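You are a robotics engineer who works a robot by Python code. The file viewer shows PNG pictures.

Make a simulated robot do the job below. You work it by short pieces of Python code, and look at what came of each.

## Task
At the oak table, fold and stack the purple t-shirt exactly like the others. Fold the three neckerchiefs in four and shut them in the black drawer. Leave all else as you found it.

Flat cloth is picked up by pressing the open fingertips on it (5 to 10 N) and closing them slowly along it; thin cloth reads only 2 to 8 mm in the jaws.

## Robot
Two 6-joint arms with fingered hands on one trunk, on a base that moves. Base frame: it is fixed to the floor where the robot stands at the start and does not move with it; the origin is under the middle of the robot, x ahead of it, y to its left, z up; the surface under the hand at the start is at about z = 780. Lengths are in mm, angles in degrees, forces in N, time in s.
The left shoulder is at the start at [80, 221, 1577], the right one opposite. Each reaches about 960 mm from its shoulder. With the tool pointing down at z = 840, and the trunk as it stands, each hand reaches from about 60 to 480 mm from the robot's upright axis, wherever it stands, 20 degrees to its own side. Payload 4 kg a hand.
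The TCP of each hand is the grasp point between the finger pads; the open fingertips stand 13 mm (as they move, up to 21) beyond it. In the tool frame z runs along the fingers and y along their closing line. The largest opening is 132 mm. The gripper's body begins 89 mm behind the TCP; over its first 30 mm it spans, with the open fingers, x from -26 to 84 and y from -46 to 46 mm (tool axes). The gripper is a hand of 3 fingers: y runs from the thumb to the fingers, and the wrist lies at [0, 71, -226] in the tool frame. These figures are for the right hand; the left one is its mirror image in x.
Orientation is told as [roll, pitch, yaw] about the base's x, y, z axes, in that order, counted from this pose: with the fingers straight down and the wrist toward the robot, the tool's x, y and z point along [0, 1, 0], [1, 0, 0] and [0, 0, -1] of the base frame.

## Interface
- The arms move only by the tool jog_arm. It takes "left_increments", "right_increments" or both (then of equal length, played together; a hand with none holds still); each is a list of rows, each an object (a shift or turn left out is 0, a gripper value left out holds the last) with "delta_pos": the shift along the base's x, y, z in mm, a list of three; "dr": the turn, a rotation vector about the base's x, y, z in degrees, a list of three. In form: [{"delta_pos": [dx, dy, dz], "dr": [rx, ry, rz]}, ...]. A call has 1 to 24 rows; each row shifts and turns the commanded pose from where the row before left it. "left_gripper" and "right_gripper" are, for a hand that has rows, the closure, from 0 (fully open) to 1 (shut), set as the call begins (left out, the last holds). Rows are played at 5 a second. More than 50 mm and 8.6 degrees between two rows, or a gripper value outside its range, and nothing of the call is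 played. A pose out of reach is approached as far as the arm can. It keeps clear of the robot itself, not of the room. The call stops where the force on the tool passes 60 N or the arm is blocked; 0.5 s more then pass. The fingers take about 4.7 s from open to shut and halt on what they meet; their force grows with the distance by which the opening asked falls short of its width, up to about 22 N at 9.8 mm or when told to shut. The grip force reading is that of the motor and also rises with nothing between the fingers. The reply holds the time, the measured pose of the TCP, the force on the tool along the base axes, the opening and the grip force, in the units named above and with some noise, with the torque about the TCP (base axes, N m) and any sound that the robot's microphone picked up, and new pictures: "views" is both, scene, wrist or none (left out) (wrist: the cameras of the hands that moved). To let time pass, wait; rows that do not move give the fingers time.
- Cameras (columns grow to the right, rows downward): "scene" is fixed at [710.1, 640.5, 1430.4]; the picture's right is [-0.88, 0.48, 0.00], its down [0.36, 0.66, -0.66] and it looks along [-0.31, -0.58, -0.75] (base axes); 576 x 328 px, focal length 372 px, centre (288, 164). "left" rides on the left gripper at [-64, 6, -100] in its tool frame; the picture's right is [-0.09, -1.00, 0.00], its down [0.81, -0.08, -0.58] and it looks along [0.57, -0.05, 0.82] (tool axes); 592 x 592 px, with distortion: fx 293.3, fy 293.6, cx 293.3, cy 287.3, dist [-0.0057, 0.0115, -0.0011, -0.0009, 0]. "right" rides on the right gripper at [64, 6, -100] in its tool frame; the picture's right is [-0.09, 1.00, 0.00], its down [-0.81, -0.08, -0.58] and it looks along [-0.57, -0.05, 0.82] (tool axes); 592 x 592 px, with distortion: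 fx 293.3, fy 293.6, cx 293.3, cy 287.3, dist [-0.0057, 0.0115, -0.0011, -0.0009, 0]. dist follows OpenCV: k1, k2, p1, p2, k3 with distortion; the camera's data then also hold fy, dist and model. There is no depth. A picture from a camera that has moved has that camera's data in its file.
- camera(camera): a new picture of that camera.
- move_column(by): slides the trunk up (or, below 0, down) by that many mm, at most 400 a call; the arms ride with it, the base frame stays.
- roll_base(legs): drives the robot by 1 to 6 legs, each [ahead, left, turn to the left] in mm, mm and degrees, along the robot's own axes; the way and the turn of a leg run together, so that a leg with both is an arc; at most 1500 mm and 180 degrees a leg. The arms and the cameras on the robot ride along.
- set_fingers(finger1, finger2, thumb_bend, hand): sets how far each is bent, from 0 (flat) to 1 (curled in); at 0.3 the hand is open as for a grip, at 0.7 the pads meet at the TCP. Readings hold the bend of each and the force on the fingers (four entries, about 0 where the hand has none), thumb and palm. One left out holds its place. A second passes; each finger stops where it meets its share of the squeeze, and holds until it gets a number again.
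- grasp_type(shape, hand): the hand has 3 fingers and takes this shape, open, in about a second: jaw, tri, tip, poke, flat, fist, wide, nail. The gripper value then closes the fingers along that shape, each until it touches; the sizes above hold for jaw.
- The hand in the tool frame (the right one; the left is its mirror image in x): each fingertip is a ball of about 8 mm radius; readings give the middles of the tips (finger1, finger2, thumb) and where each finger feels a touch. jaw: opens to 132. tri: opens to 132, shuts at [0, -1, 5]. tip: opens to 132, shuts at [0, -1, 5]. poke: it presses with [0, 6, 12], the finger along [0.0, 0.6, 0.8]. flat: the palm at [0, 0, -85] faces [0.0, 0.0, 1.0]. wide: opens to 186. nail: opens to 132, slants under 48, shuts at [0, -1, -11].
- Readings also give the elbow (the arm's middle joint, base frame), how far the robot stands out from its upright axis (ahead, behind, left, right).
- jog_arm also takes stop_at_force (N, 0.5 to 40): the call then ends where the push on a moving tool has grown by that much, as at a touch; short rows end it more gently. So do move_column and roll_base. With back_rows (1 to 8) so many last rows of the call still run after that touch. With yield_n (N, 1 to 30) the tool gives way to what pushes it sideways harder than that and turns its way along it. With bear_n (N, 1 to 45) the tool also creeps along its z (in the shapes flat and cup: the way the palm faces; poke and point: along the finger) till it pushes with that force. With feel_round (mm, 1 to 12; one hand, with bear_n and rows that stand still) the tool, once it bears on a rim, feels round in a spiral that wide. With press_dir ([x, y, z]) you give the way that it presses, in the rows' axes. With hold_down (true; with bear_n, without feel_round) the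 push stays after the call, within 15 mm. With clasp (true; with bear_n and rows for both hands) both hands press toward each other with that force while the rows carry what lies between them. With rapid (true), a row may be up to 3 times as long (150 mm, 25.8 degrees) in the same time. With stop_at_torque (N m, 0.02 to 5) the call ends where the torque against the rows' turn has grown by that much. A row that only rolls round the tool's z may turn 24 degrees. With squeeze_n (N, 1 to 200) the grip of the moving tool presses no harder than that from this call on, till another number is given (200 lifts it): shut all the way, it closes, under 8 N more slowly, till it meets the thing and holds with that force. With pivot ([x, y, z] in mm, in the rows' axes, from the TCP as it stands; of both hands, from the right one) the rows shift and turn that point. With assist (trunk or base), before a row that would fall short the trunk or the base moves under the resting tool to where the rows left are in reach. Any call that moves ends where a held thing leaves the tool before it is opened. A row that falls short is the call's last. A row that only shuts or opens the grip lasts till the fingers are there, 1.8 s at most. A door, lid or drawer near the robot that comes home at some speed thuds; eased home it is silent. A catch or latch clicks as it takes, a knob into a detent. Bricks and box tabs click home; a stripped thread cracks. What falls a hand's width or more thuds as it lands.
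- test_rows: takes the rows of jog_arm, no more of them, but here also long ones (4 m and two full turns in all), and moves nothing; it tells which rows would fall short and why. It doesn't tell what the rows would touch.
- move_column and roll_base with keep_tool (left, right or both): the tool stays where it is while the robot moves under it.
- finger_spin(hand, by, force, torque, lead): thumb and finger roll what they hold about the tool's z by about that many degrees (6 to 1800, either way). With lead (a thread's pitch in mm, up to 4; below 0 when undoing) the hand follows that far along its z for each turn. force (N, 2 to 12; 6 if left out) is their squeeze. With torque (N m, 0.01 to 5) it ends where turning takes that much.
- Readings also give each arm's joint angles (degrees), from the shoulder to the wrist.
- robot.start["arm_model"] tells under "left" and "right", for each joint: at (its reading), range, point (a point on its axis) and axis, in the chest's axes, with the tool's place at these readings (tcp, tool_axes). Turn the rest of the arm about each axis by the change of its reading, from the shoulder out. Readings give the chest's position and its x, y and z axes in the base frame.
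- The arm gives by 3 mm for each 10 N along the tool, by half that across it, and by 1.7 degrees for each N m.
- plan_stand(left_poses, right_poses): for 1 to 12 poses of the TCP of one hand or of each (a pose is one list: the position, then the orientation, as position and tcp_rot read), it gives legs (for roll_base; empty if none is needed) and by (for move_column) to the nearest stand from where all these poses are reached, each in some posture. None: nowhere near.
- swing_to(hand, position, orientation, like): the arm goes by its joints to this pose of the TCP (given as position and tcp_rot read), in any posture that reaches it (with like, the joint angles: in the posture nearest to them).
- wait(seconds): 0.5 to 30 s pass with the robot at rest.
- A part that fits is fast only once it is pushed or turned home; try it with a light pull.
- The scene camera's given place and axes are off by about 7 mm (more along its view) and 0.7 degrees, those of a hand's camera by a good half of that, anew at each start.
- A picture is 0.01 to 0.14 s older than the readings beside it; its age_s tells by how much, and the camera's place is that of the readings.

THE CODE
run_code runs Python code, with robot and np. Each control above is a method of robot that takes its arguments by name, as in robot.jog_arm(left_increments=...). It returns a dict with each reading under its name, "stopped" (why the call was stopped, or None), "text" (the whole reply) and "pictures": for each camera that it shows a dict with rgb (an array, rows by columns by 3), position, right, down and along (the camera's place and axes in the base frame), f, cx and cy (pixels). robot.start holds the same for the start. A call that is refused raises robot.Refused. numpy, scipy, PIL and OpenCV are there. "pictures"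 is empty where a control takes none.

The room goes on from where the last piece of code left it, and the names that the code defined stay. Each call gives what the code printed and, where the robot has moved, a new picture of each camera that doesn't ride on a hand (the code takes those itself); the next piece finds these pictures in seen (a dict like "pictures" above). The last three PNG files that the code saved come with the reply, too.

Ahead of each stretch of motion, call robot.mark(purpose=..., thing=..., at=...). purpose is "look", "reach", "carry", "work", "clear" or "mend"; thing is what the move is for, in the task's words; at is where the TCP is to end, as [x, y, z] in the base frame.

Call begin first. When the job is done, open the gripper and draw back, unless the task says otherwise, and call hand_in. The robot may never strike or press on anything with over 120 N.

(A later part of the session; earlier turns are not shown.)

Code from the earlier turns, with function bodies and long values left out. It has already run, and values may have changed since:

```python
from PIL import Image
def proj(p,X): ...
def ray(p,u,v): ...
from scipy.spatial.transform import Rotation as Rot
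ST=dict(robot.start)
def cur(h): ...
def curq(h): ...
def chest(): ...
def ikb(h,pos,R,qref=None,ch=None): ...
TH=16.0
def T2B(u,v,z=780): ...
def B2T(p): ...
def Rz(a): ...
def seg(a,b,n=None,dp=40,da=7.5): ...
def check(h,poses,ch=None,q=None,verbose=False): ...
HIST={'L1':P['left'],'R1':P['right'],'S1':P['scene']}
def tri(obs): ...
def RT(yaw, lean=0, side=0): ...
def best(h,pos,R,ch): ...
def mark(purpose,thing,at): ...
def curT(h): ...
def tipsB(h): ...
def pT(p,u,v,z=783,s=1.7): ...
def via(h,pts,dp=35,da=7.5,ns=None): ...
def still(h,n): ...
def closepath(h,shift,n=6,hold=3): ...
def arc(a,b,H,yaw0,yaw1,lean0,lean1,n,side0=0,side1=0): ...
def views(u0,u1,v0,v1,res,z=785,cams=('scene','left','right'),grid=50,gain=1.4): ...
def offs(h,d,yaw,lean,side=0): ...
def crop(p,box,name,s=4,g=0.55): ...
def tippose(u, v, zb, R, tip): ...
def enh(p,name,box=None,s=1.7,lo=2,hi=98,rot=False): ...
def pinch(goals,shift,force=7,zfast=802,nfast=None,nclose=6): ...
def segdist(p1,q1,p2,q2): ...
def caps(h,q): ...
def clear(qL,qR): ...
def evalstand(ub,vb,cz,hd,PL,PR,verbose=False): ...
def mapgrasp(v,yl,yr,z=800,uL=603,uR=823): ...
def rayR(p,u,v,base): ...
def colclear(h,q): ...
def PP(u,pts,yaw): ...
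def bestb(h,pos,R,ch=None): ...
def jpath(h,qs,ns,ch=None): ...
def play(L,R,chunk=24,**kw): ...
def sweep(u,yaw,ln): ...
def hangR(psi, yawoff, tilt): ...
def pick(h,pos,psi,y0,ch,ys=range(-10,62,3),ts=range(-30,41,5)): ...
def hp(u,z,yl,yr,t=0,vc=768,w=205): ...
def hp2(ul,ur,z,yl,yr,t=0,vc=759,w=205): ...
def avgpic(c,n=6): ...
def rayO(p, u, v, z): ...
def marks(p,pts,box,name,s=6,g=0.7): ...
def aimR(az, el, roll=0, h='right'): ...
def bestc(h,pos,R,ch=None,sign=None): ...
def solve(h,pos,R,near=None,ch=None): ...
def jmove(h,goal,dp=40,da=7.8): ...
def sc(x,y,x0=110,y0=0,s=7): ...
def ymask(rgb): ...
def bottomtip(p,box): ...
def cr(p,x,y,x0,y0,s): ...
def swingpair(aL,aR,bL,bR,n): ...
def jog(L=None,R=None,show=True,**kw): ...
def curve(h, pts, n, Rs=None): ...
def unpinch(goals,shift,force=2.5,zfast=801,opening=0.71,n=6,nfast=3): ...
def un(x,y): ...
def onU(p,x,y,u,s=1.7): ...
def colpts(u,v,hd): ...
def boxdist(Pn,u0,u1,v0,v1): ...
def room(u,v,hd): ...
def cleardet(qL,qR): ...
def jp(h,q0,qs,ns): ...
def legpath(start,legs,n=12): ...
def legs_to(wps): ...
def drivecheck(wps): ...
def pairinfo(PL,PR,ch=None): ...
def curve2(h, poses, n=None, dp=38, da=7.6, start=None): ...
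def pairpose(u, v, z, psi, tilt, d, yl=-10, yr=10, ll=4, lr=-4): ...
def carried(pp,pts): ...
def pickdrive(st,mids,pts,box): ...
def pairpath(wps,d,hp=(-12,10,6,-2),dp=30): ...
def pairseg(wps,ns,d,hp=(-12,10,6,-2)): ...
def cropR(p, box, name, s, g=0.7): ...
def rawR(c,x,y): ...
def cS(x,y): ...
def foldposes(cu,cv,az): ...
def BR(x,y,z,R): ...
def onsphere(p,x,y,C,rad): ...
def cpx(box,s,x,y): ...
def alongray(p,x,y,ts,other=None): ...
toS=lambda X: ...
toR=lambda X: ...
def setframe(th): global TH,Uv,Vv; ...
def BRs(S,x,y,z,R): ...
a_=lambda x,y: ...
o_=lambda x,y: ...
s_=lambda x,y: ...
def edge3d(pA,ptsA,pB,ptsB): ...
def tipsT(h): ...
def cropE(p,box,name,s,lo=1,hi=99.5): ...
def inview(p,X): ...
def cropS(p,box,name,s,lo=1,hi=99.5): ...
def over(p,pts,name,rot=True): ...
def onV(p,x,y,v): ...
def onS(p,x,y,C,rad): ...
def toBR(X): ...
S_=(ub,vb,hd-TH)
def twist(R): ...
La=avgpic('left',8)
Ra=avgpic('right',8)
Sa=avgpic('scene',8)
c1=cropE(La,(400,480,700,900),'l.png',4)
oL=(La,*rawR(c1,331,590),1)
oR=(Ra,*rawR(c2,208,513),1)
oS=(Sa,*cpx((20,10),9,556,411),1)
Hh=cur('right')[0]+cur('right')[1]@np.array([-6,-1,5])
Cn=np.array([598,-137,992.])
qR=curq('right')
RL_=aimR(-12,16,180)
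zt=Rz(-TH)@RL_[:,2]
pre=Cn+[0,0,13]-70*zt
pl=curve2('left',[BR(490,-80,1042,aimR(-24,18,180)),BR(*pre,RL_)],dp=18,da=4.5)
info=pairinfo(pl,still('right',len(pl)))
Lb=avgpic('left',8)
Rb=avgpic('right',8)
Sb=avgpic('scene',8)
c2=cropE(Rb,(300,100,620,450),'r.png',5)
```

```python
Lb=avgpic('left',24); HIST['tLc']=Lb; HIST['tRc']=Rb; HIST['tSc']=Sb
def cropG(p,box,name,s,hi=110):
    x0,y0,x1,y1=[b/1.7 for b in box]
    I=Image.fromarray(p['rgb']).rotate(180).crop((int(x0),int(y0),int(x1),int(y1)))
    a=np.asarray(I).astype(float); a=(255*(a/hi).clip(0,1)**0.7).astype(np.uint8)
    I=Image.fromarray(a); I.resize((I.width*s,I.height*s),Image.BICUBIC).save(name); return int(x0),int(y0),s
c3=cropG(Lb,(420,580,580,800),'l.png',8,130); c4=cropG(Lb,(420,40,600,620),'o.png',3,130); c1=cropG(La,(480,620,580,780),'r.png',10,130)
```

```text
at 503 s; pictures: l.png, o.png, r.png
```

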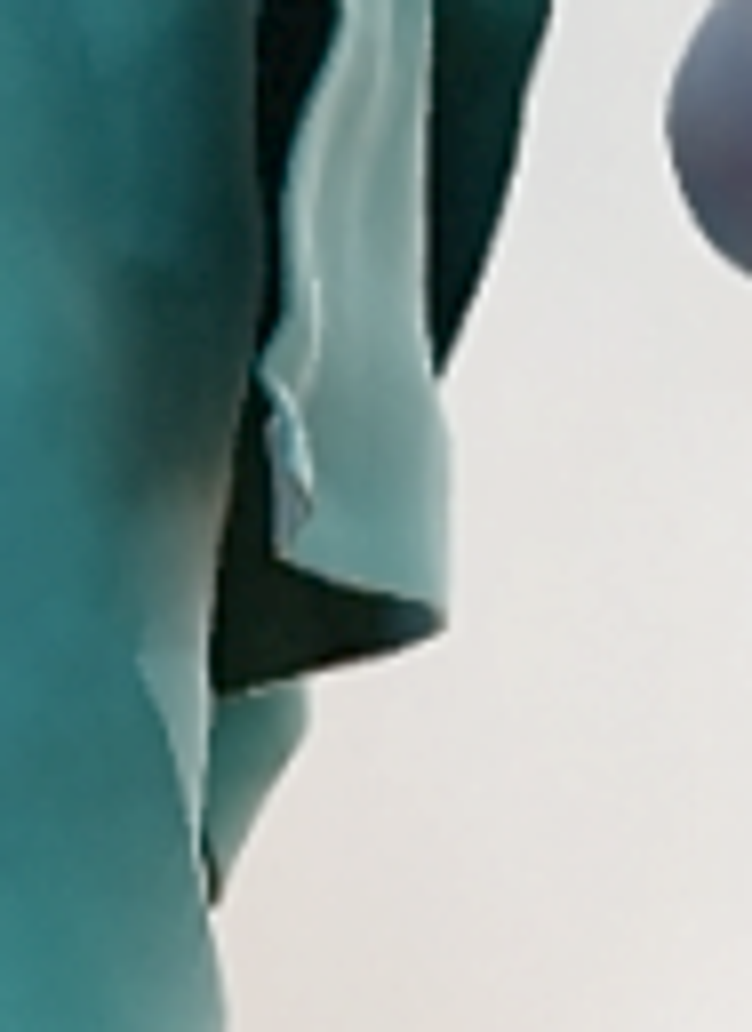

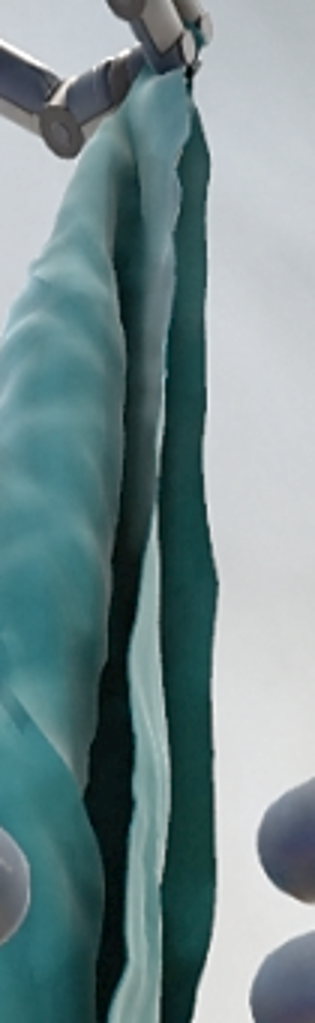

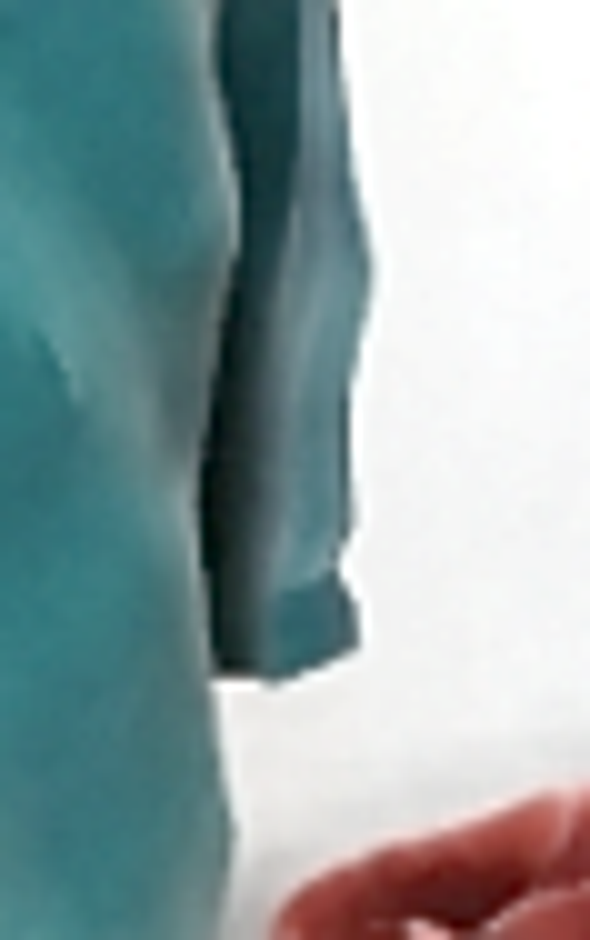

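```python
oL=(Lb,*rawR(c3,278,555),1); oLa=(La,*rawR(c1,358,645),1); oR=(Rb,*rawR(c2,342,532),1); oS=(Sb,*cpx((20,10),9,562,412),1)
for nm,ob in dict(LLa=[oL,oLa],LR=[oL,oR],LS=[oL,oS],all=[oL,oLa,oR,oS]).items():
    X,e=tri(ob); print(nm,toBR(X),e,round(np.linalg.norm(X-cur('right')[0])))
X,e=tri([oL,oLa]); T,RL=cur('left'); print('tool',np.round(RL.T@(X-T),1))
for nm,q,zz in [('fold',(445,625),[995,990,985,980]),('back',(215,695),[990,980,970]),('second',(215,905),[990,970,950])]:
    d=ray(Lb,*rawR(c3,*q)); 
    print(nm,[(toBR(Lb['position']+d*t).tolist(),np.round((591-proj(La,Lb['position']+d*t))*1.7).tolist()) for t in (185,205,225,260,300)])
print(toBR(Lb['position']),toBR(T))
```

```text
LLa [ 594.2 -131.3  989.8] [np.float64(3.0), np.float64(3.0)] 400
LR [ 594.3 -133.1  987.4] [np.float64(2.6), np.float64(2.6)] 402
LS [ 600.  -133.9  991.4] [np.float64(5.4), np.float64(5.4)] 397
all [ 597.1 -134.1  991.9] [np.float64(6.0), np.float64(0.4), np.float64(2.8), np.float64(5.5)] 397
tool [-16.3  -6.1  69.8]
fold [([600.5, -144.2, 983.0], [548.0, 744.0]), ([620.1, -148.2, 982.2], [531.0, 737.0]), ([639.7, -152.3, 981.4], [516.0, 731.0]), ([673.9, -159.3, 979.9], [494.0, 723.0]), ([713.1, -167.3, 978.3], [472.0, 715.0])]
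back [([602.7, -128.1, 976.8], [521.0, 757.0]), ([622.6, -130.4, 975.3], [502.0, 751.0]), ([642.4, -132.7, 973.8], [486.0, 745.0]), ([677.0, -136.7, 971.2], [461.0, 737.0]), ([716.7, -141.3, 968.2], [438.0, 729.0])]
second [([601.1, -129.5, 963.5], [523.0, 786.0]), ([620.7, -132.0, 960.5], [504.0, 781.0]), ([640.3, -134.4, 957.6], [488.0, 776.0]), ([674.7, -138.7, 952.5], [462.0, 769.0]), ([714.0, -143.5, 946.6], [439.0, 763.0])]
[ 419.5 -107.   990.7] [ 531.8 -124.1 1024.8]
at 503 s; pictures: none, as the robot has not moved
```

```python
d=ray(Lb,*rawR(c3,278,555)); Xc=Lb['position']+d*((X-Lb['position'])@d); print(toBR(Xc),np.round(RL.T@(Xc-T),1))
print(ST['left_fingertips'],[np.round((591-proj(Lb,T+RL@np.array(t)))*1.7) for t in ST['left_fingertips']])
RL_=aimR(-14,16,180); Rg=BR(0,0,0,RL_)[1]
# tool x is up here, y toward the fingers (right); opening 22 mm -> thumb's inner face at y=-12
goal=Xc+Rg@np.array([13,7.5,6.0])
pre=(goal-Rg[:,2]*32,Rg)
pl=seg(cur('left'),pre,4); print(check('left',pl))
r=jog(pl+[pl[-1]],None,left_gripper=0.83)
Lc=avgpic('left',12); Rc_=avgpic('right',8)
over(Lc,[(B2T(Xc),'red')],'l.png'); c5=cropG(Lc,(380,480,640,780),'o.png',6,150); c6=cropE(Rc_,(300,100,620,450),'r.png',5)
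```

```text
[ 594.3 -130.5  986.9] [-19.1  -6.8  70.5]
[[-12.4, 21.8, 5.0], [11.7, 23.4, 4.9], [-0.3, -22.7, 3.3]] [array([592., 599.]), array([598., 514.]), array([411., 536.])]
(np.float64(27.2), np.float64(2.2), array([-54.,  11.,  83., -77., -83., -16.]))
t=504.6 stopped=None base=[179.9, 37.0, -6.1] chest_z=1440.9
 left: p=[734.4, -155.1, 1005.6] rot=[73.8, -0.1, -109.9] F=[-1.0, -0.9, -0.1] w=23.8 gf=0.1 q=[-54.9, 11.3, 0.0, 83.2, -77.1, -83.4, -16.4]
at 505 s; pictures: scene, l.png, o.png, r.png
```

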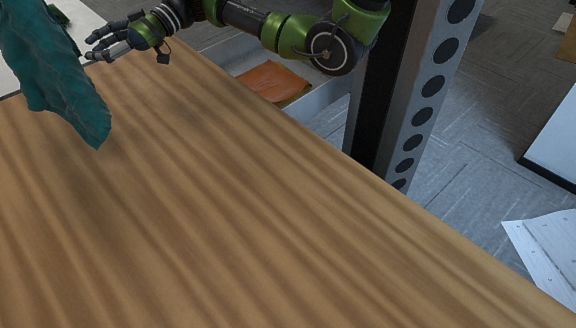

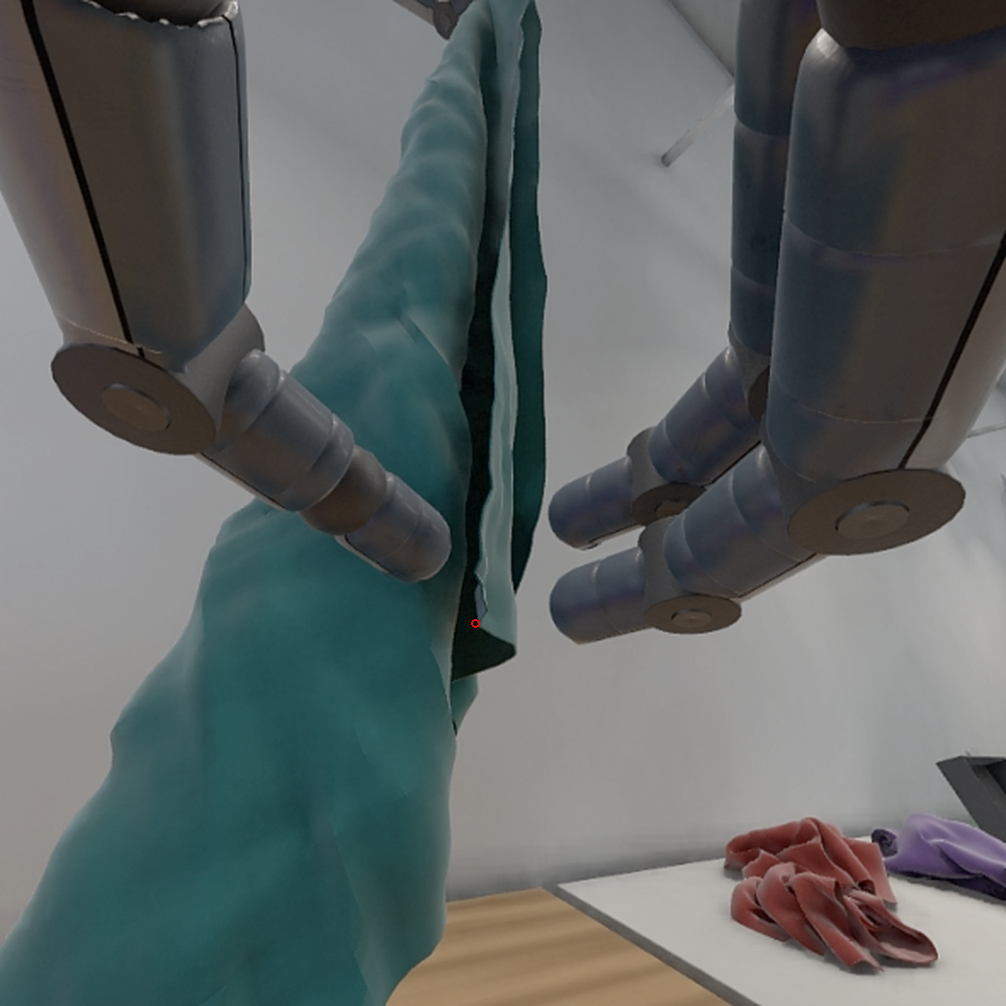

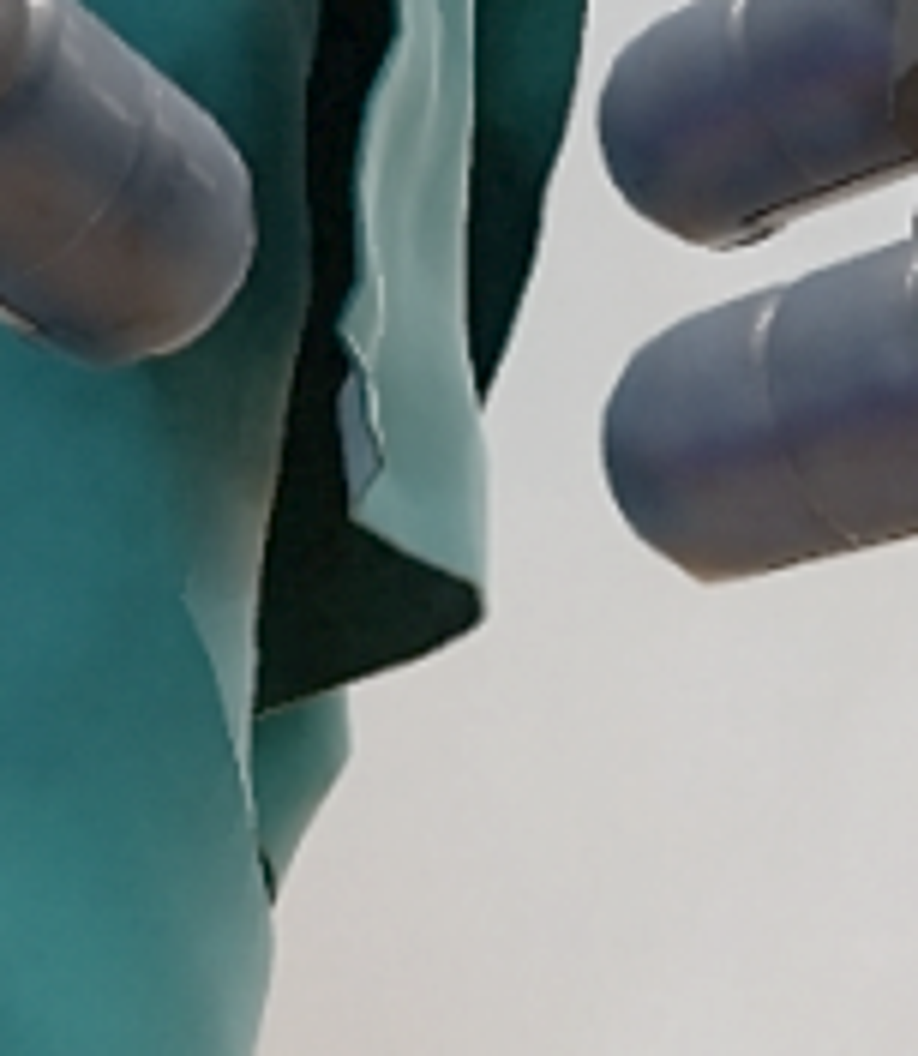

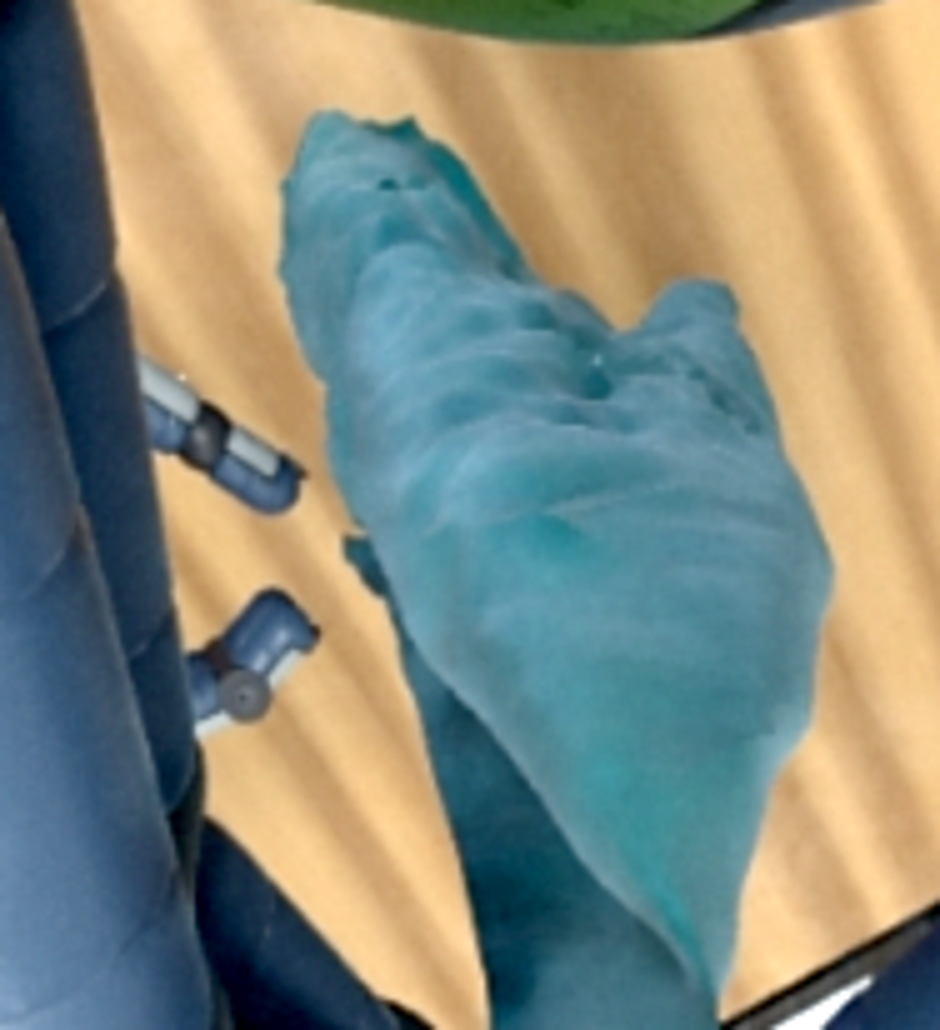

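```python
X2,e=tri([(Lb,*rawR(c3,278,555),1),(Lc,*rawR(c5,351,519),1),(Rc_,*rawR(c6,345,538),1)]); T,RL=cur('left'); print(np.round(RL.T@(X2-T),1),e)
goal=T+RL@np.array([0,0.5,33.])
pl=seg(cur('left'),(goal,RL),4)
mark('reach','teal neckerchief',goal)
r=jog(pl+[pl[-1]],None)
Ld_=avgpic('left',8); c5=cropG(Ld_,(340,420,660,760),'o.png',5,150); c6=cropE(avgpic('right',8),(300,100,620,450),'r.png',5)
```

```text
[-11.5  -4.4  26.9] [np.float64(2.6), np.float64(1.7), np.float64(4.2)]
t=506.0 stopped=None base=[179.9, 37.0, -6.1] chest_z=1440.9
 left: p=[763.9, -166.9, 996.2] rot=[73.9, -0.1, -109.9] F=[-1.8, -0.2, 0.5] w=23.8 gf=0.0 q=[-52.5, 15.5, 0.0, 75.9, -77.3, -80.4, -13.9]
at 506 s; pictures: scene, o.png, r.png
```

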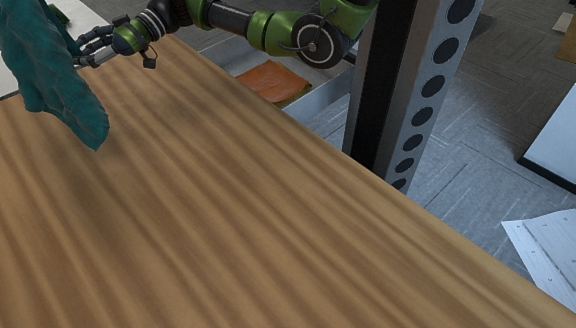

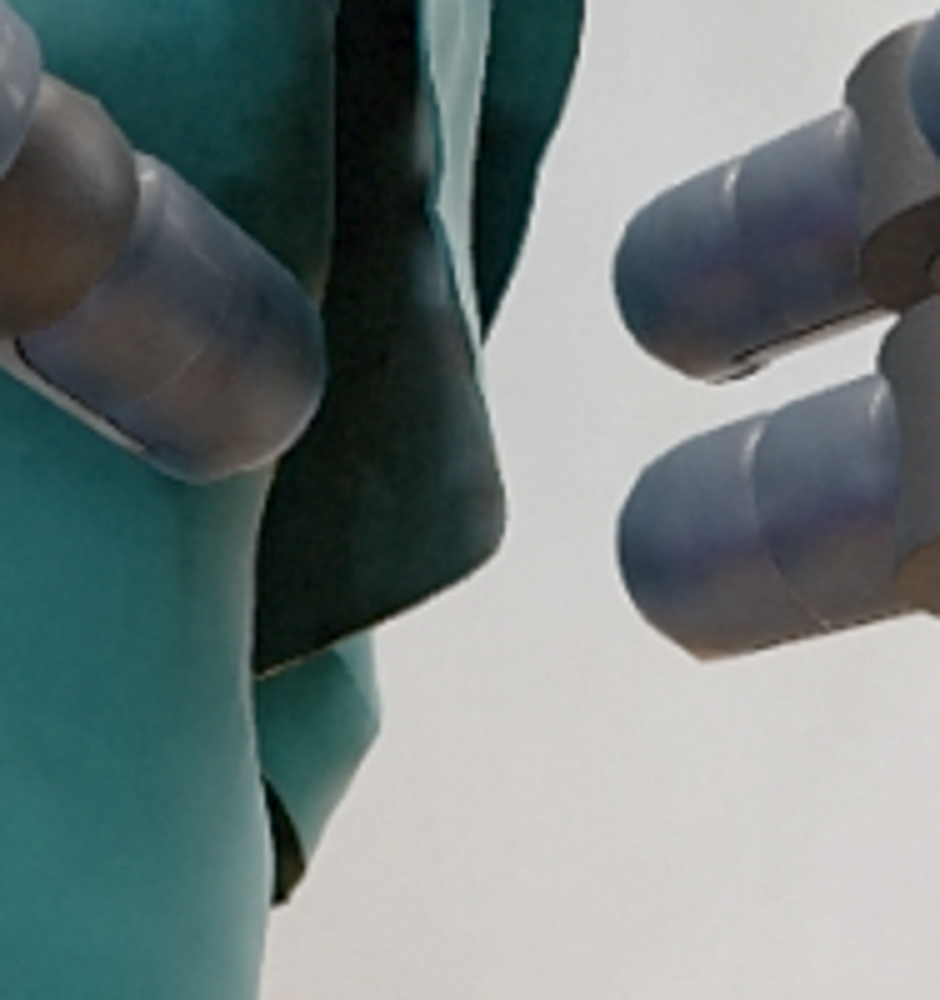

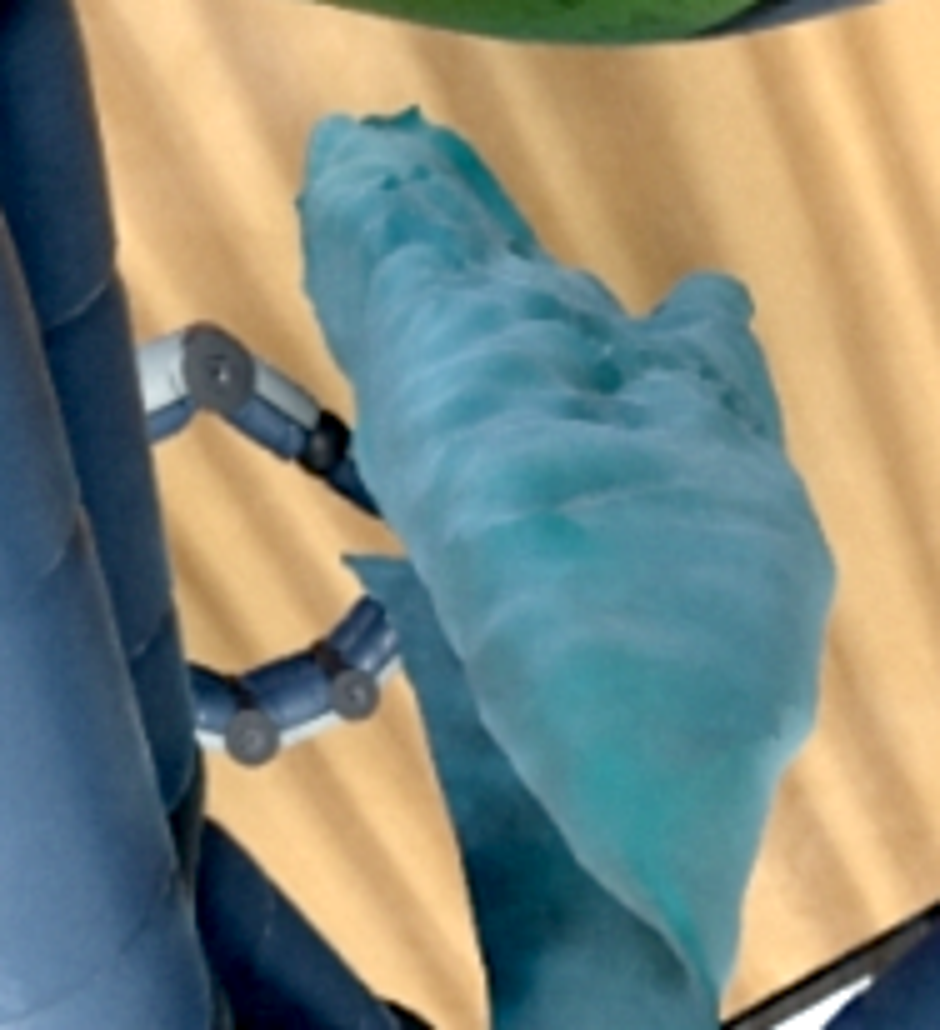

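```python
T,RL=cur('left')
pl=seg(cur('left'),(T+RL@np.array([-1,-7,4.]),RL),4); pl+= [pl[-1]]*3
mark('work','teal neckerchief',pl[-1][0])
r=jog(pl,None,left_gripper=1)
print(ST['left_fingertips'],np.linalg.norm(cur('left')[0]-cur('right')[0]))
Ld_=avgpic('left',8); c5=cropG(Ld_,(340,420,660,760),'o.png',5,150); c6=cropE(avgpic('right',8),(300,100,620,450),'r.png',5)
```

```text
t=507.9 stopped=None base=[179.9, 37.0, -6.1] chest_z=1440.9
 left: p=[769.6, -161.5, 994.7] rot=[73.8, -0.1, -109.8] F=[-1.3, -0.2, -0.3] w=0.0 gf=21.8 q=[-51.6, 15.3, 0.0, 76.0, -77.3, -79.5, -14.0]
[[-12.2, 0.8, 4.9], [11.8, 3.6, 6.0], [0.1, -2.9, 4.6]] 393.36730926705116
at 509 s; pictures: scene, o.png, r.png
```

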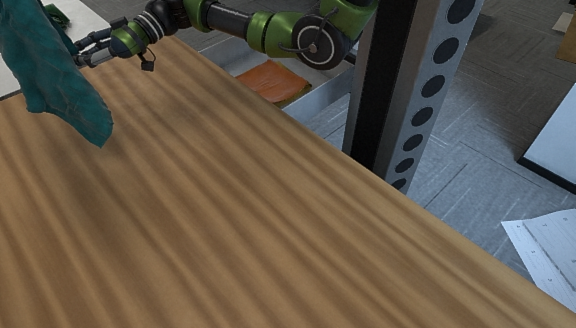

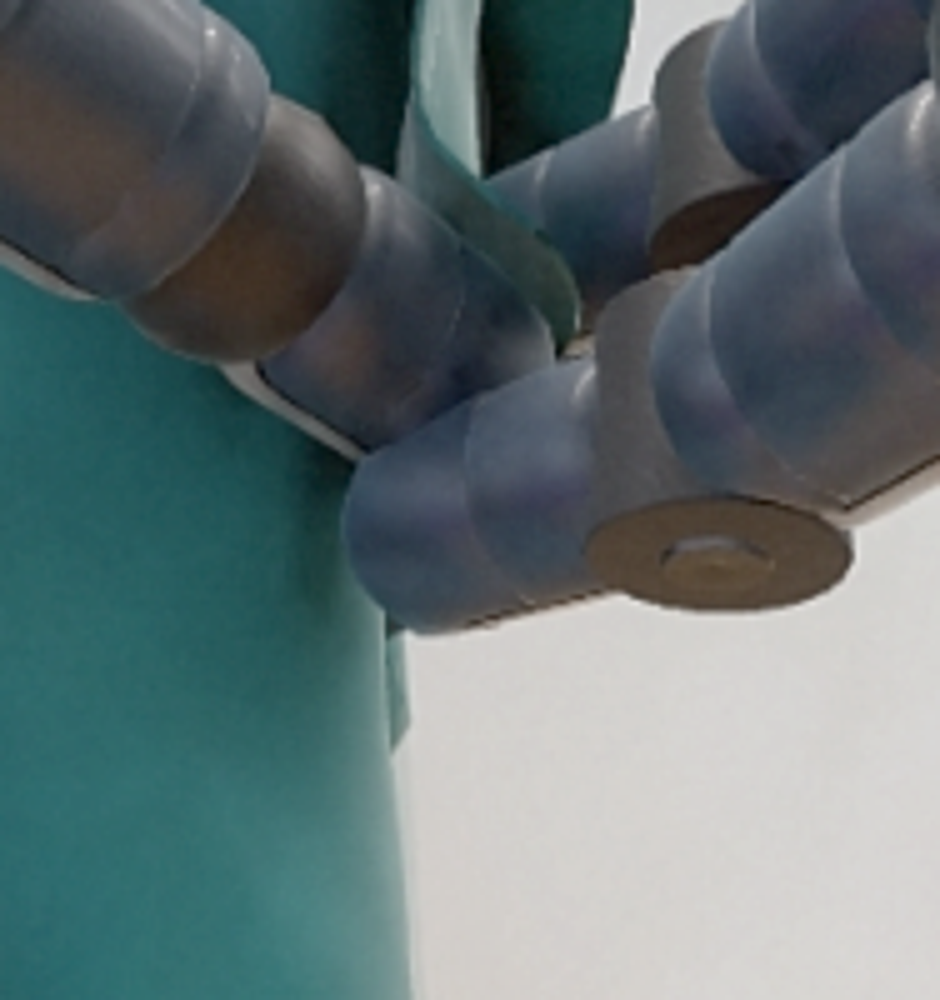

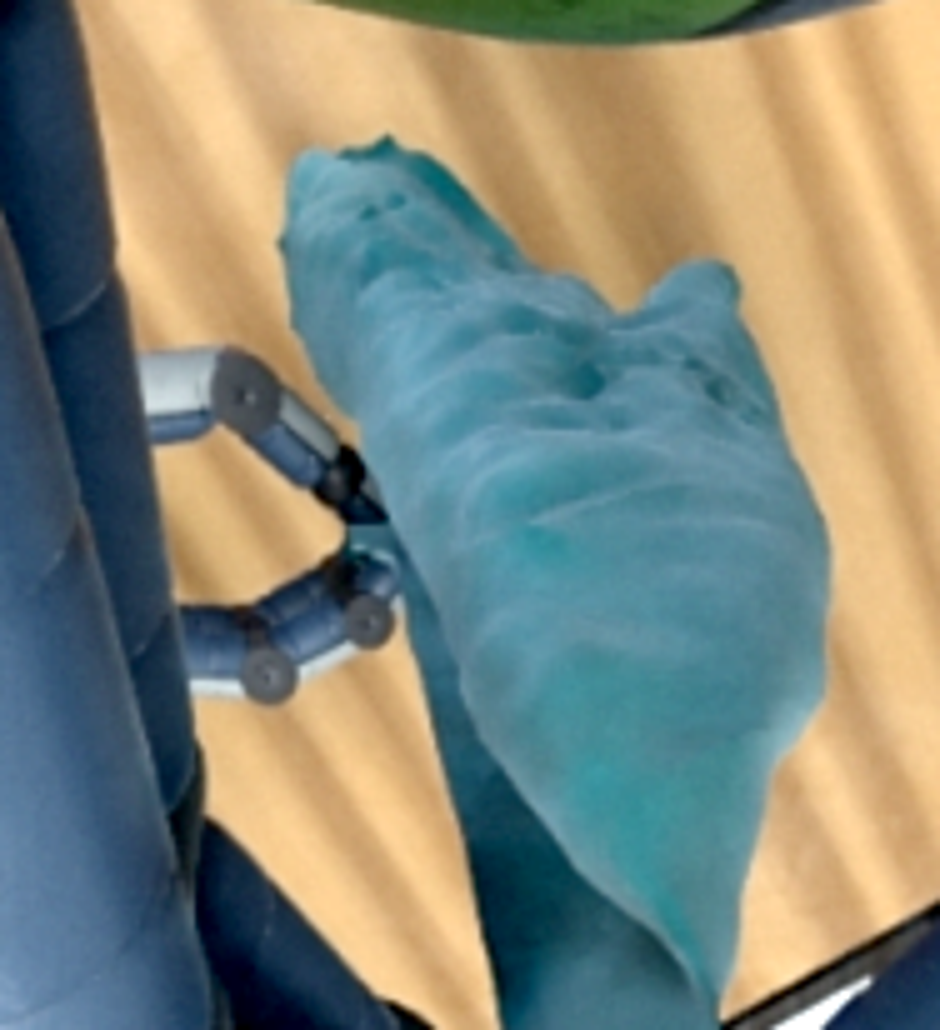

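```python
import linecache
keys=[k for k in linecache.cache if k.startswith('code')]
keys.sort(key=lambda k:int(k[4:]))
idx=[k for k in keys if 'orange' in ''.join(linecache.cache[k][2]) and 'jog(' in ''.join(linecache.cache[k][2]) or 'orange' in ''.join(linecache.cache[k][2]) and ('play(' in ''.join(linecache.cache[k][2]) or 'pinch(' in ''.join(linecache.cache[k][2]))]
print(idx)
sw=[k for k in keys if 'swingpair(' in ''.join(linecache.cache[k][2])]; print(sw)
k0=int([k for k in sw if int(k[4:])<190][-1][4:])
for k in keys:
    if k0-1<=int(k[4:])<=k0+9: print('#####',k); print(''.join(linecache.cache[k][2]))
```

```text
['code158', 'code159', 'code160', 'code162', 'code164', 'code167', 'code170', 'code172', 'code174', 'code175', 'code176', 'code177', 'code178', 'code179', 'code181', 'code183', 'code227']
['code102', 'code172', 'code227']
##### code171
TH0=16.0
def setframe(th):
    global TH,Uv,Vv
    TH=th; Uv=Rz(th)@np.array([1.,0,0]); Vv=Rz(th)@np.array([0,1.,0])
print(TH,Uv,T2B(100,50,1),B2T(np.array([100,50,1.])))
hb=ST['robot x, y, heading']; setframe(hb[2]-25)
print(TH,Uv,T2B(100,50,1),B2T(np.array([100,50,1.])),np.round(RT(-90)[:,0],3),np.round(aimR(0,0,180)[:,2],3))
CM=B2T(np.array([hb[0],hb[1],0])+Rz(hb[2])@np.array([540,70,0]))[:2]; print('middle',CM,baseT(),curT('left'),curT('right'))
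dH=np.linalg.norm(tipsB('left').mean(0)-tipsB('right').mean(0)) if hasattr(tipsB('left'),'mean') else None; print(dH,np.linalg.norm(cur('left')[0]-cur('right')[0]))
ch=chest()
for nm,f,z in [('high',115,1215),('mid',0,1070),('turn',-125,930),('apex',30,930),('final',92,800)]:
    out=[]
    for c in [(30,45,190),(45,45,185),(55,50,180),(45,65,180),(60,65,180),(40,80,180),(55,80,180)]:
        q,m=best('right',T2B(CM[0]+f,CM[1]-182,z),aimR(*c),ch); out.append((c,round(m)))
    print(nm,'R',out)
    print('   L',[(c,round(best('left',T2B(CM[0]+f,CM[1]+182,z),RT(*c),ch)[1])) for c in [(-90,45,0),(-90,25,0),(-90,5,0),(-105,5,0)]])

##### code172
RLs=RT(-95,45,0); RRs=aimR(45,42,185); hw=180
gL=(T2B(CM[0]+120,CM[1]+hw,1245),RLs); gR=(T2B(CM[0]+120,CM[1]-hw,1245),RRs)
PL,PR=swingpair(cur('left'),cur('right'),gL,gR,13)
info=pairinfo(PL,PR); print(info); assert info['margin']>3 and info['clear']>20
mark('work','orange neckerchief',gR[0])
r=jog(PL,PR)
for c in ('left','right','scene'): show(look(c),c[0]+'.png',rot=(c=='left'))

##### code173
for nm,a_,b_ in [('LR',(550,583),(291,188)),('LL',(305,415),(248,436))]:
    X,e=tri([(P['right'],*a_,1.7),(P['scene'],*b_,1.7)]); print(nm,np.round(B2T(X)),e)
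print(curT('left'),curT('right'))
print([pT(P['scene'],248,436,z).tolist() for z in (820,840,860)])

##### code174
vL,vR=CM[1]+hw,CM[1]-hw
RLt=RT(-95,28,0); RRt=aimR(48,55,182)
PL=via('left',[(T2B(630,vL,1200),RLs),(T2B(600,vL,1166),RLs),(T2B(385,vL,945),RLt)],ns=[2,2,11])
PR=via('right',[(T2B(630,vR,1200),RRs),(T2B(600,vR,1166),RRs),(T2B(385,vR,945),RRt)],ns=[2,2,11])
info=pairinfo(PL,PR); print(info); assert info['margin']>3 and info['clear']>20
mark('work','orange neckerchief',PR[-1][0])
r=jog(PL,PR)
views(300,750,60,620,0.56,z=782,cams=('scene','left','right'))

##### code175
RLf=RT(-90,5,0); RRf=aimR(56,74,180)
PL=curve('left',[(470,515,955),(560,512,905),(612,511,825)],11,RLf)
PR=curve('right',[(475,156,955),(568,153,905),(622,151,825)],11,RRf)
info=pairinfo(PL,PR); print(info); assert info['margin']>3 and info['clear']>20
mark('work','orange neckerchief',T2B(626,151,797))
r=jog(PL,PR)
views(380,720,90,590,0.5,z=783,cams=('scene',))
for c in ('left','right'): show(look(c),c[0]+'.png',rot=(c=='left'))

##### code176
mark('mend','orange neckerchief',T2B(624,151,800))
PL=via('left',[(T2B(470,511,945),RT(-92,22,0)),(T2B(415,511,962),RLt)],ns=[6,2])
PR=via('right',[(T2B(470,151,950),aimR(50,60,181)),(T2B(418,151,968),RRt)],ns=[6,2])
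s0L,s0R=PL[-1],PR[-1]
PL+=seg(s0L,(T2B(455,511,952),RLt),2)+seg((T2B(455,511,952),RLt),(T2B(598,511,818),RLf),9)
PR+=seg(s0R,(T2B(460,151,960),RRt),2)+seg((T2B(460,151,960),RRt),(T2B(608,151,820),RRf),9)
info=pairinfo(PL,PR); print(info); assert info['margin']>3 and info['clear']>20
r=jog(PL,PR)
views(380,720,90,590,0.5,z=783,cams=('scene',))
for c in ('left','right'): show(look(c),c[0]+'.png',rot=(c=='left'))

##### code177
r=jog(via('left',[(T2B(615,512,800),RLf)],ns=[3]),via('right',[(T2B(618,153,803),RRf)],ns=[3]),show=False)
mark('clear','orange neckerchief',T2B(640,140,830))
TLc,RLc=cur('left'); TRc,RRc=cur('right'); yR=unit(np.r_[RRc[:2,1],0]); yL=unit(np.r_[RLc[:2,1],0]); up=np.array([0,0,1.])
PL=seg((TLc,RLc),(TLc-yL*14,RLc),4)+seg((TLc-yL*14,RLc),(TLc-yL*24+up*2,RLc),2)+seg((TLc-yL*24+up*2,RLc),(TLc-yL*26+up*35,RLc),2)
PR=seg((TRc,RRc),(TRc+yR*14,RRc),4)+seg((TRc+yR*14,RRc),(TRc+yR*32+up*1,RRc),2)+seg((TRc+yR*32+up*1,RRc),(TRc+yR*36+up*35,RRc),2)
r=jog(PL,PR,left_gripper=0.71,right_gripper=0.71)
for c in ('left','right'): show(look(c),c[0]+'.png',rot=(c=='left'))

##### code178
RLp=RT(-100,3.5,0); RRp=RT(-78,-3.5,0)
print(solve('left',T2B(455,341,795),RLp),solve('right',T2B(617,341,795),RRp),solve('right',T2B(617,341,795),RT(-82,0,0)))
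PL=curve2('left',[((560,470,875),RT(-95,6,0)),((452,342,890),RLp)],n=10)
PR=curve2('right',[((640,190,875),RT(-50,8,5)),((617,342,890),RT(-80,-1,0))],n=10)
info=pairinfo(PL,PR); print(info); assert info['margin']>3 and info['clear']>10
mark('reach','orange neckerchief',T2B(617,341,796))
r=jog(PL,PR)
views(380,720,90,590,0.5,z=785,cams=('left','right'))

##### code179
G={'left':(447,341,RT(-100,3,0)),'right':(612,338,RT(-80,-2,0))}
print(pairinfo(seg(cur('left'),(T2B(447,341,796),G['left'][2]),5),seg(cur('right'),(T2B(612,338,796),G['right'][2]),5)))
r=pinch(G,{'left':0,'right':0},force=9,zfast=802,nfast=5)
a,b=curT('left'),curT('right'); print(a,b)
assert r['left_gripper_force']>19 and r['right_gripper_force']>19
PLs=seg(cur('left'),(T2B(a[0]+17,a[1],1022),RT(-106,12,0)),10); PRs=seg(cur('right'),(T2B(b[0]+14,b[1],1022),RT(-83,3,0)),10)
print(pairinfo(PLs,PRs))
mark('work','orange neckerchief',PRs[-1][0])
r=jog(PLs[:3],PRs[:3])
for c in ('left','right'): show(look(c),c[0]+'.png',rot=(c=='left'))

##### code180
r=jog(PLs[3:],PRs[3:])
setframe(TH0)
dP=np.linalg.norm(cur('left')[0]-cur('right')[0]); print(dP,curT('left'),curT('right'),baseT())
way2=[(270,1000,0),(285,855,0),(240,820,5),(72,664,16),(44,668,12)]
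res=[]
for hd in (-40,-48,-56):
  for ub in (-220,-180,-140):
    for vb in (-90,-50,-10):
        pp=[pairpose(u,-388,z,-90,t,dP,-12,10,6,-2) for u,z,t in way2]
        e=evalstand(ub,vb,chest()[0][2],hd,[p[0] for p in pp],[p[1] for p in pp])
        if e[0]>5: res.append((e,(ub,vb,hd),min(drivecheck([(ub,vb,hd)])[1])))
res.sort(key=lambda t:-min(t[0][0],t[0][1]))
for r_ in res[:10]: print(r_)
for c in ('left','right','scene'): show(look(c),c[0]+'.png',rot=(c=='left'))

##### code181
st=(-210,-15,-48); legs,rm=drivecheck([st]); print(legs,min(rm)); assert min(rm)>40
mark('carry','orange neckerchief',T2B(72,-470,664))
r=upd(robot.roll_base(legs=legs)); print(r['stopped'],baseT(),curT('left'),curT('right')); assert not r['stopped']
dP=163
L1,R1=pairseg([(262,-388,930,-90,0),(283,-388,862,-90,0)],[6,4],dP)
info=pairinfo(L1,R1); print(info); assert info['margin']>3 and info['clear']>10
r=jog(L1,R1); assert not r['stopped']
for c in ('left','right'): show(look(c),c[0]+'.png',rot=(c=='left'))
at 509 s; pictures: none, as the robot has not moved
```

```python
hb=ST['robot x, y, heading']
def BRp(x,y,z): return B2T(np.array([hb[0],hb[1],0])+Rz(hb[2])@np.array([x,y,z]))
setframe(hb[2]-25)
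CM=BRp(540,70,0)[:2]; print('CM',CM,curT('left'),curT('right'))
ch=chest(); hw=182
for nm,f,z in [('high',120,1245),('mid',0,1070),('turn',-128,945),('fold',-58,955),('final',103,800)]:
    print(nm,'L',[(c,round(best('left',T2B(CM[0]+f,CM[1]+hw,z),aimR(*c),ch)[1])) for c in [(-30,42,175),(-45,42,175),(-48,55,178),(-40,74,180),(-56,74,180)]])
    print('   R',[(c,round(best('right',T2B(CM[0]+f,CM[1]-hw,z),RT(*c),ch)[1])) for c in [(-90,55,0),(-90,45,0),(-90,28,0),(-90,5,0),(-70,5,0)]])
RLs=aimR(-40,42,175); RRs=RT(-88,48,0)
gL=((CM[0]+120,CM[1]+hw,1245),RLs); gR=((CM[0]+120,CM[1]-hw,1245),RRs)
Z=Rz(25)
wl=[(BRp(540,-98,1033),Z@aimR(-22,19,180)),(BRp(560,40,1110),Z@aimR(-42,27,178)),(BRp(650,140,1190),Z@aimR(-57,36,176)),gL]
wr=[(BRp(655,-135,1380),Z@Rz(-85)@RT(-90,68,0)),(BRp(645,-150,1352),Z@Rz(-63)@RT(-90,62,0)),(BRp(610,-150,1300),Z@Rz(-43)@RT(-89,55,0)),gR]
def twopath(wl,wr,ns):
    from scipy.interpolate import PchipInterpolator
    from scipy.spatial.transform import Slerp
    s=np.r_[0,np.cumsum(ns)]; out=[]
    for h,w in (('left',wl),('right',wr)):
        cs=PchipInterpolator(s,np.array([curT(h)]+[np.array(p,float) for p,_ in w])); sl=Slerp(s,Rot.from_matrix([cur(h)[1]]+[R for _,R in w]))
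        out.append([(T2B(*cs(i)),sl(i).as_matrix()) for i in range(1,s[-1]+1)])
    return out
PL,PR=twopath(wl,wr,[4,5,4,4])
print(pairinfo(PL,PR),[round(np.linalg.norm(a[0]-b[0])) for a,b in zip(PL,PR)])
```

```text
CM [594.75364203 416.26163443] [742.4 259.2 994.7] [ 770.4  286.8 1386.1]
high L [((-30, 42, 175), 30), ((-45, 42, 175), 30), ((-48, 55, 178), 24), ((-40, 74, 180), 17), ((-56, 74, 180), 9)]
   R [((-90, 55, 0), 6), ((-90, 45, 0), 9), ((-90, 28, 0), 0), ((-90, 5, 0), -8), ((-70, 5, 0), -14)]
mid L [((-30, 42, 175), 33), ((-45, 42, 175), 21), ((-48, 55, 178), 15), ((-40, 74, 180), 17), ((-56, 74, 180), 3)]
   R [((-90, 55, 0), 10), ((-90, 45, 0), 8), ((-90, 28, 0), 9), ((-90, 5, 0), 10), ((-70, 5, 0), 1)]
turn L [((-30, 42, 175), 12), ((-45, 42, 175), -2), ((-48, 55, 178), -5), ((-40, 74, 180), 7), ((-56, 74, 180), -5)]
   R [((-90, 55, 0), -8), ((-90, 45, 0), 1), ((-90, 28, 0), 16), ((-90, 5, 0), 16), ((-70, 5, 0), 18)]
fold L [((-30, 42, 175), 23), ((-45, 42, 175), 5), ((-48, 55, 178), 3), ((-40, 74, 180), 14), ((-56, 74, 180), -5)]
   R [((-90, 55, 0), 11), ((-90, 45, 0), 21), ((-90, 28, 0), 17), ((-90, 5, 0), 21), ((-70, 5, 0), 19)]
final L [((-30, 42, 175), 14), ((-45, 42, 175), 30), ((-48, 55, 178), -4), ((-40, 74, 180), 28), ((-56, 74, 180), -4)]
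   R [((-90, 55, 0), 57), ((-90, 45, 0), 58), ((-90, 28, 0), 59), ((-90, 5, 0), 48), ((-70, 5, 0), 35)]
{'clear': -44, 'at': 5, 'margin': 8, 'jump': 15, 'qL': [9, 38, 100, 20, -85, -133], 'qR': [-14, 18, 139, 8, -99, 115], 'step': [42.3, 5.4]} [388, 383, 376, 367, 356, 344, 333, 325, 319, 312, 306, 306, 313, 323, 335, 350, 364]
at 509 s; pictures: none, as the robot has not moved
```

```python
def pairlist(PL,PR):
    qL=curq('left');qR=curq('right'); out=[]
    for a,b in zip(PL,PR):
        qL,m1=ikb('left',*a,qL,None); qR,m2=ikb('right',*b,qR,None)
        if qL is None or qR is None: out.append('x'); break
        out.append((round(clear(qL,qR)),round(min(colclear('left',qL),colclear('right',qR))),round(m1),round(m2),round(qL[4])))
    return out
RLs=aimR(-33,42,175); gL=((CM[0]+120,CM[1]+hw,1245),RLs); RRs=RT(-90,48,0); gR=((CM[0]+125,CM[1]-hw,1245),RRs)
best_=[]
for e1,e2 in [(12,18),(16,22)]:
 for a1,a2,a3 in [(-70,-45,-32),(-60,-35,-28),(-80,-50,-35)]:
  for yR in (-150,-190):
    wl=[(BRp(545,-100,1020),Z@aimR(-20,e1,180)),(BRp(570,30,1085),Z@aimR(-38,e2,178)),(BRp(655,135,1175),Z@aimR(-52,32,176)),gL]
    wr=[(BRp(655,(-120+yR)/2,1368),Z@Rz(a1)@RT(-90,68,0)),(BRp(645,yR,1340),Z@Rz(a2)@RT(-90,62,0)),(BRp(612,(yR-145)/2,1295),Z@Rz(a3)@RT(-90,55,0)),gR]
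    PL,PR=twopath(wl,wr,[6,5,4,4]); info=pairinfo(PL,PR)
    print(e1,a1,yR,info,max(round(np.linalg.norm(a[0]-b[0])) for a,b in zip(PL,PR)))
```

```text
12 -70 -150 {'clear': -29, 'at': 7, 'margin': 9, 'jump': 19, 'qL': [7, 37, 103, 13, -85, -127], 'qR': [-14, 18, 138, 8, -98, 116], 'step': [43.8, 5.1]} 392
12 -70 -190 {'clear': -28, 'at': 6, 'margin': 9, 'jump': 19, 'qL': [7, 37, 103, 13, -85, -127], 'qR': [-14, 18, 138, 8, -98, 116], 'step': [43.8, 5.1]} 392
12 -60 -150 {'clear': -37, 'at': 6, 'margin': 9, 'jump': 19, 'qL': [7, 37, 103, 13, -85, -127], 'qR': [-14, 18, 138, 8, -98, 116], 'step': [43.8, 6.3]} 392
12 -60 -190 {'clear': -35, 'at': 6, 'margin': 9, 'jump': 19, 'qL': [7, 37, 103, 13, -85, -127], 'qR': [-14, 18, 138, 8, -98, 116], 'step': [43.8, 6.3]} 392
12 -80 -150 {'clear': -24, 'at': 7, 'margin': 9, 'jump': 19, 'qL': [7, 37, 103, 13, -85, -127], 'qR': [-14, 18, 138, 8, -98, 116], 'step': [43.8, 6.1]} 392
12 -80 -190 {'clear': -20, 'at': 7, 'margin': 9, 'jump': 19, 'qL': [7, 37, 103, 13, -85, -127], 'qR': [-14, 18, 138, 8, -98, 116], 'step': [43.8, 6.1]} 392
16 -70 -150 {'clear': -41, 'at': 6, 'margin': 9, 'jump': 16, 'qL': [7, 37, 103, 13, -85, -127], 'qR': [-14, 18, 138, 8, -98, 116], 'step': [43.8, 5.1]} 392
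16 -70 -190 {'clear': -43, 'at': 6, 'margin': 9, 'jump': 16, 'qL': [7, 37, 103, 13, -85, -127], 'qR': [-14, 18, 138, 8, -98, 116], 'step': [43.8, 5.1]} 392
16 -60 -150 {'clear': -51, 'at': 6, 'margin': 9, 'jump': 16, 'qL': [7, 37, 103, 13, -85, -127], 'qR': [-14, 18, 138, 8, -98, 116], 'step': [43.8, 6.3]} 392
16 -60 -190 {'clear': -49, 'at': 6, 'margin': 9, 'jump': 16, 'qL': [7, 37, 103, 13, -85, -127], 'qR': [-14, 18, 138, 8, -98, 116], 'step': [43.8, 6.3]} 392
16 -80 -150 {'clear': -38, 'at': 7, 'margin': 9, 'jump': 16, 'qL': [7, 37, 103, 13, -85, -127], 'qR': [-14, 18, 138, 8, -98, 116], 'step': [43.8, 6.1]} 392
16 -80 -190 {'clear': -33, 'at': 7, 'margin': 9, 'jump': 16, 'qL': [7, 37, 103, 13, -85, -127], 'qR': [-14, 18, 138, 8, -98, 116], 'step': [43.8, 6.1]} 392
at 509 s; pictures: none, as the robot has not moved
```

```python
for az1,az2,az3 in [(-35,-50,-56),(-42,-58,-60)]:
 for e1,e2 in [(12,20),(14,26)]:
  for a1,a2,a3 in [(-96,-85,-55),(-92,-75,-48)]:
    wl=[(BRp(560,-85,1020),Z@aimR(az1,e1,180)),(BRp(585,45,1085),Z@aimR(az2,e2,178)),(BRp(660,140,1175),Z@aimR(az3,33,176)),gL]
    wr=[(BRp(665,-140,1380),Z@Rz(a1)@RT(-90,70,0)),(BRp(665,-165,1355),Z@Rz(a2)@RT(-90,63,0)),(BRp(630,-165,1305),Z@Rz(a3)@RT(-90,55,0)),gR]
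    PL,PR=twopath(wl,wr,[5,5,5,5]); info=pairinfo(PL,PR)
    print(az1,e1,a1,info,max(round(np.linalg.norm(a[0]-b[0])) for a,b in zip(PL,PR)))
print(pairlist(PL,PR))
```

```text
-35 12 -96 {'clear': 56, 'at': 6, 'margin': 9, 'jump': 19, 'qL': [7, 37, 103, 13, -85, -127], 'qR': [-14, 18, 138, 8, -98, 116], 'step': [34.9, 6.2]} 393
-35 12 -92 {'clear': 45, 'at': 6, 'margin': 9, 'jump': 19, 'qL': [7, 37, 103, 13, -85, -127], 'qR': [-14, 18, 138, 8, -98, 116], 'step': [34.9, 5.6]} 393
-35 14 -96 {'clear': 44, 'at': 6, 'margin': 9, 'jump': 17, 'qL': [7, 37, 103, 13, -85, -127], 'qR': [-14, 18, 138, 8, -98, 116], 'step': [34.9, 6.2]} 393
-35 14 -92 {'clear': 33, 'at': 6, 'margin': 9, 'jump': 17, 'qL': [7, 37, 103, 13, -85, -127], 'qR': [-14, 18, 138, 8, -98, 116], 'step': [34.9, 5.6]} 393
-42 12 -96 {'clear': 70, 'at': 5, 'margin': 9, 'jump': 22, 'qL': [7, 37, 103, 13, -85, -127], 'qR': [-14, 18, 138, 8, -98, 116], 'step': [34.9, 6.2]} 393
-42 12 -92 {'clear': 58, 'at': 5, 'margin': 9, 'jump': 22, 'qL': [7, 37, 103, 13, -85, -127], 'qR': [-14, 18, 138, 8, -98, 116], 'step': [34.9, 5.7]} 393
-42 14 -96 {'clear': 60, 'at': 5, 'margin': 9, 'jump': 20, 'qL': [7, 37, 103, 13, -85, -127], 'qR': [-14, 18, 138, 8, -98, 116], 'step': [34.9, 6.2]} 393
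-42 14 -92 {'clear': 48, 'at': 5, 'margin': 9, 'jump': 20, 'qL': [7, 37, 103, 13, -85, -127], 'qR': [-14, 18, 138, 8, -98, 116], 'step': [34.9, 5.7]} 393
[(84, 163, 42, 19, -73), (72, 144, 49, 20, -66), (62, 127, 52, 20, -59), (58, 111, 47, 21, -50), (59, 97, 43, 22, -41), (48, 88, 39, 23, -38), (53, 82, 34, 24, -36), (75, 83, 30, 24, -37), (104, 94, 28, 25, -42), (129, 116, 27, 25, -48), (149, 137, 27, 25, -54), (170, 163, 27, 24, -59), (187, 193, 28, 23, -64), (200, 222, 30, 23, -69), (220, 248, 32, 22, -72), (236, 271, 34, 19, -76), (250, 285, 36, 16, -79), (263, 273, 34, 13, -81), (277, 260, 32, 11, -83), (287, 246, 30, 9, -85)]
at 509 s; pictures: none, as the robot has not moved
```

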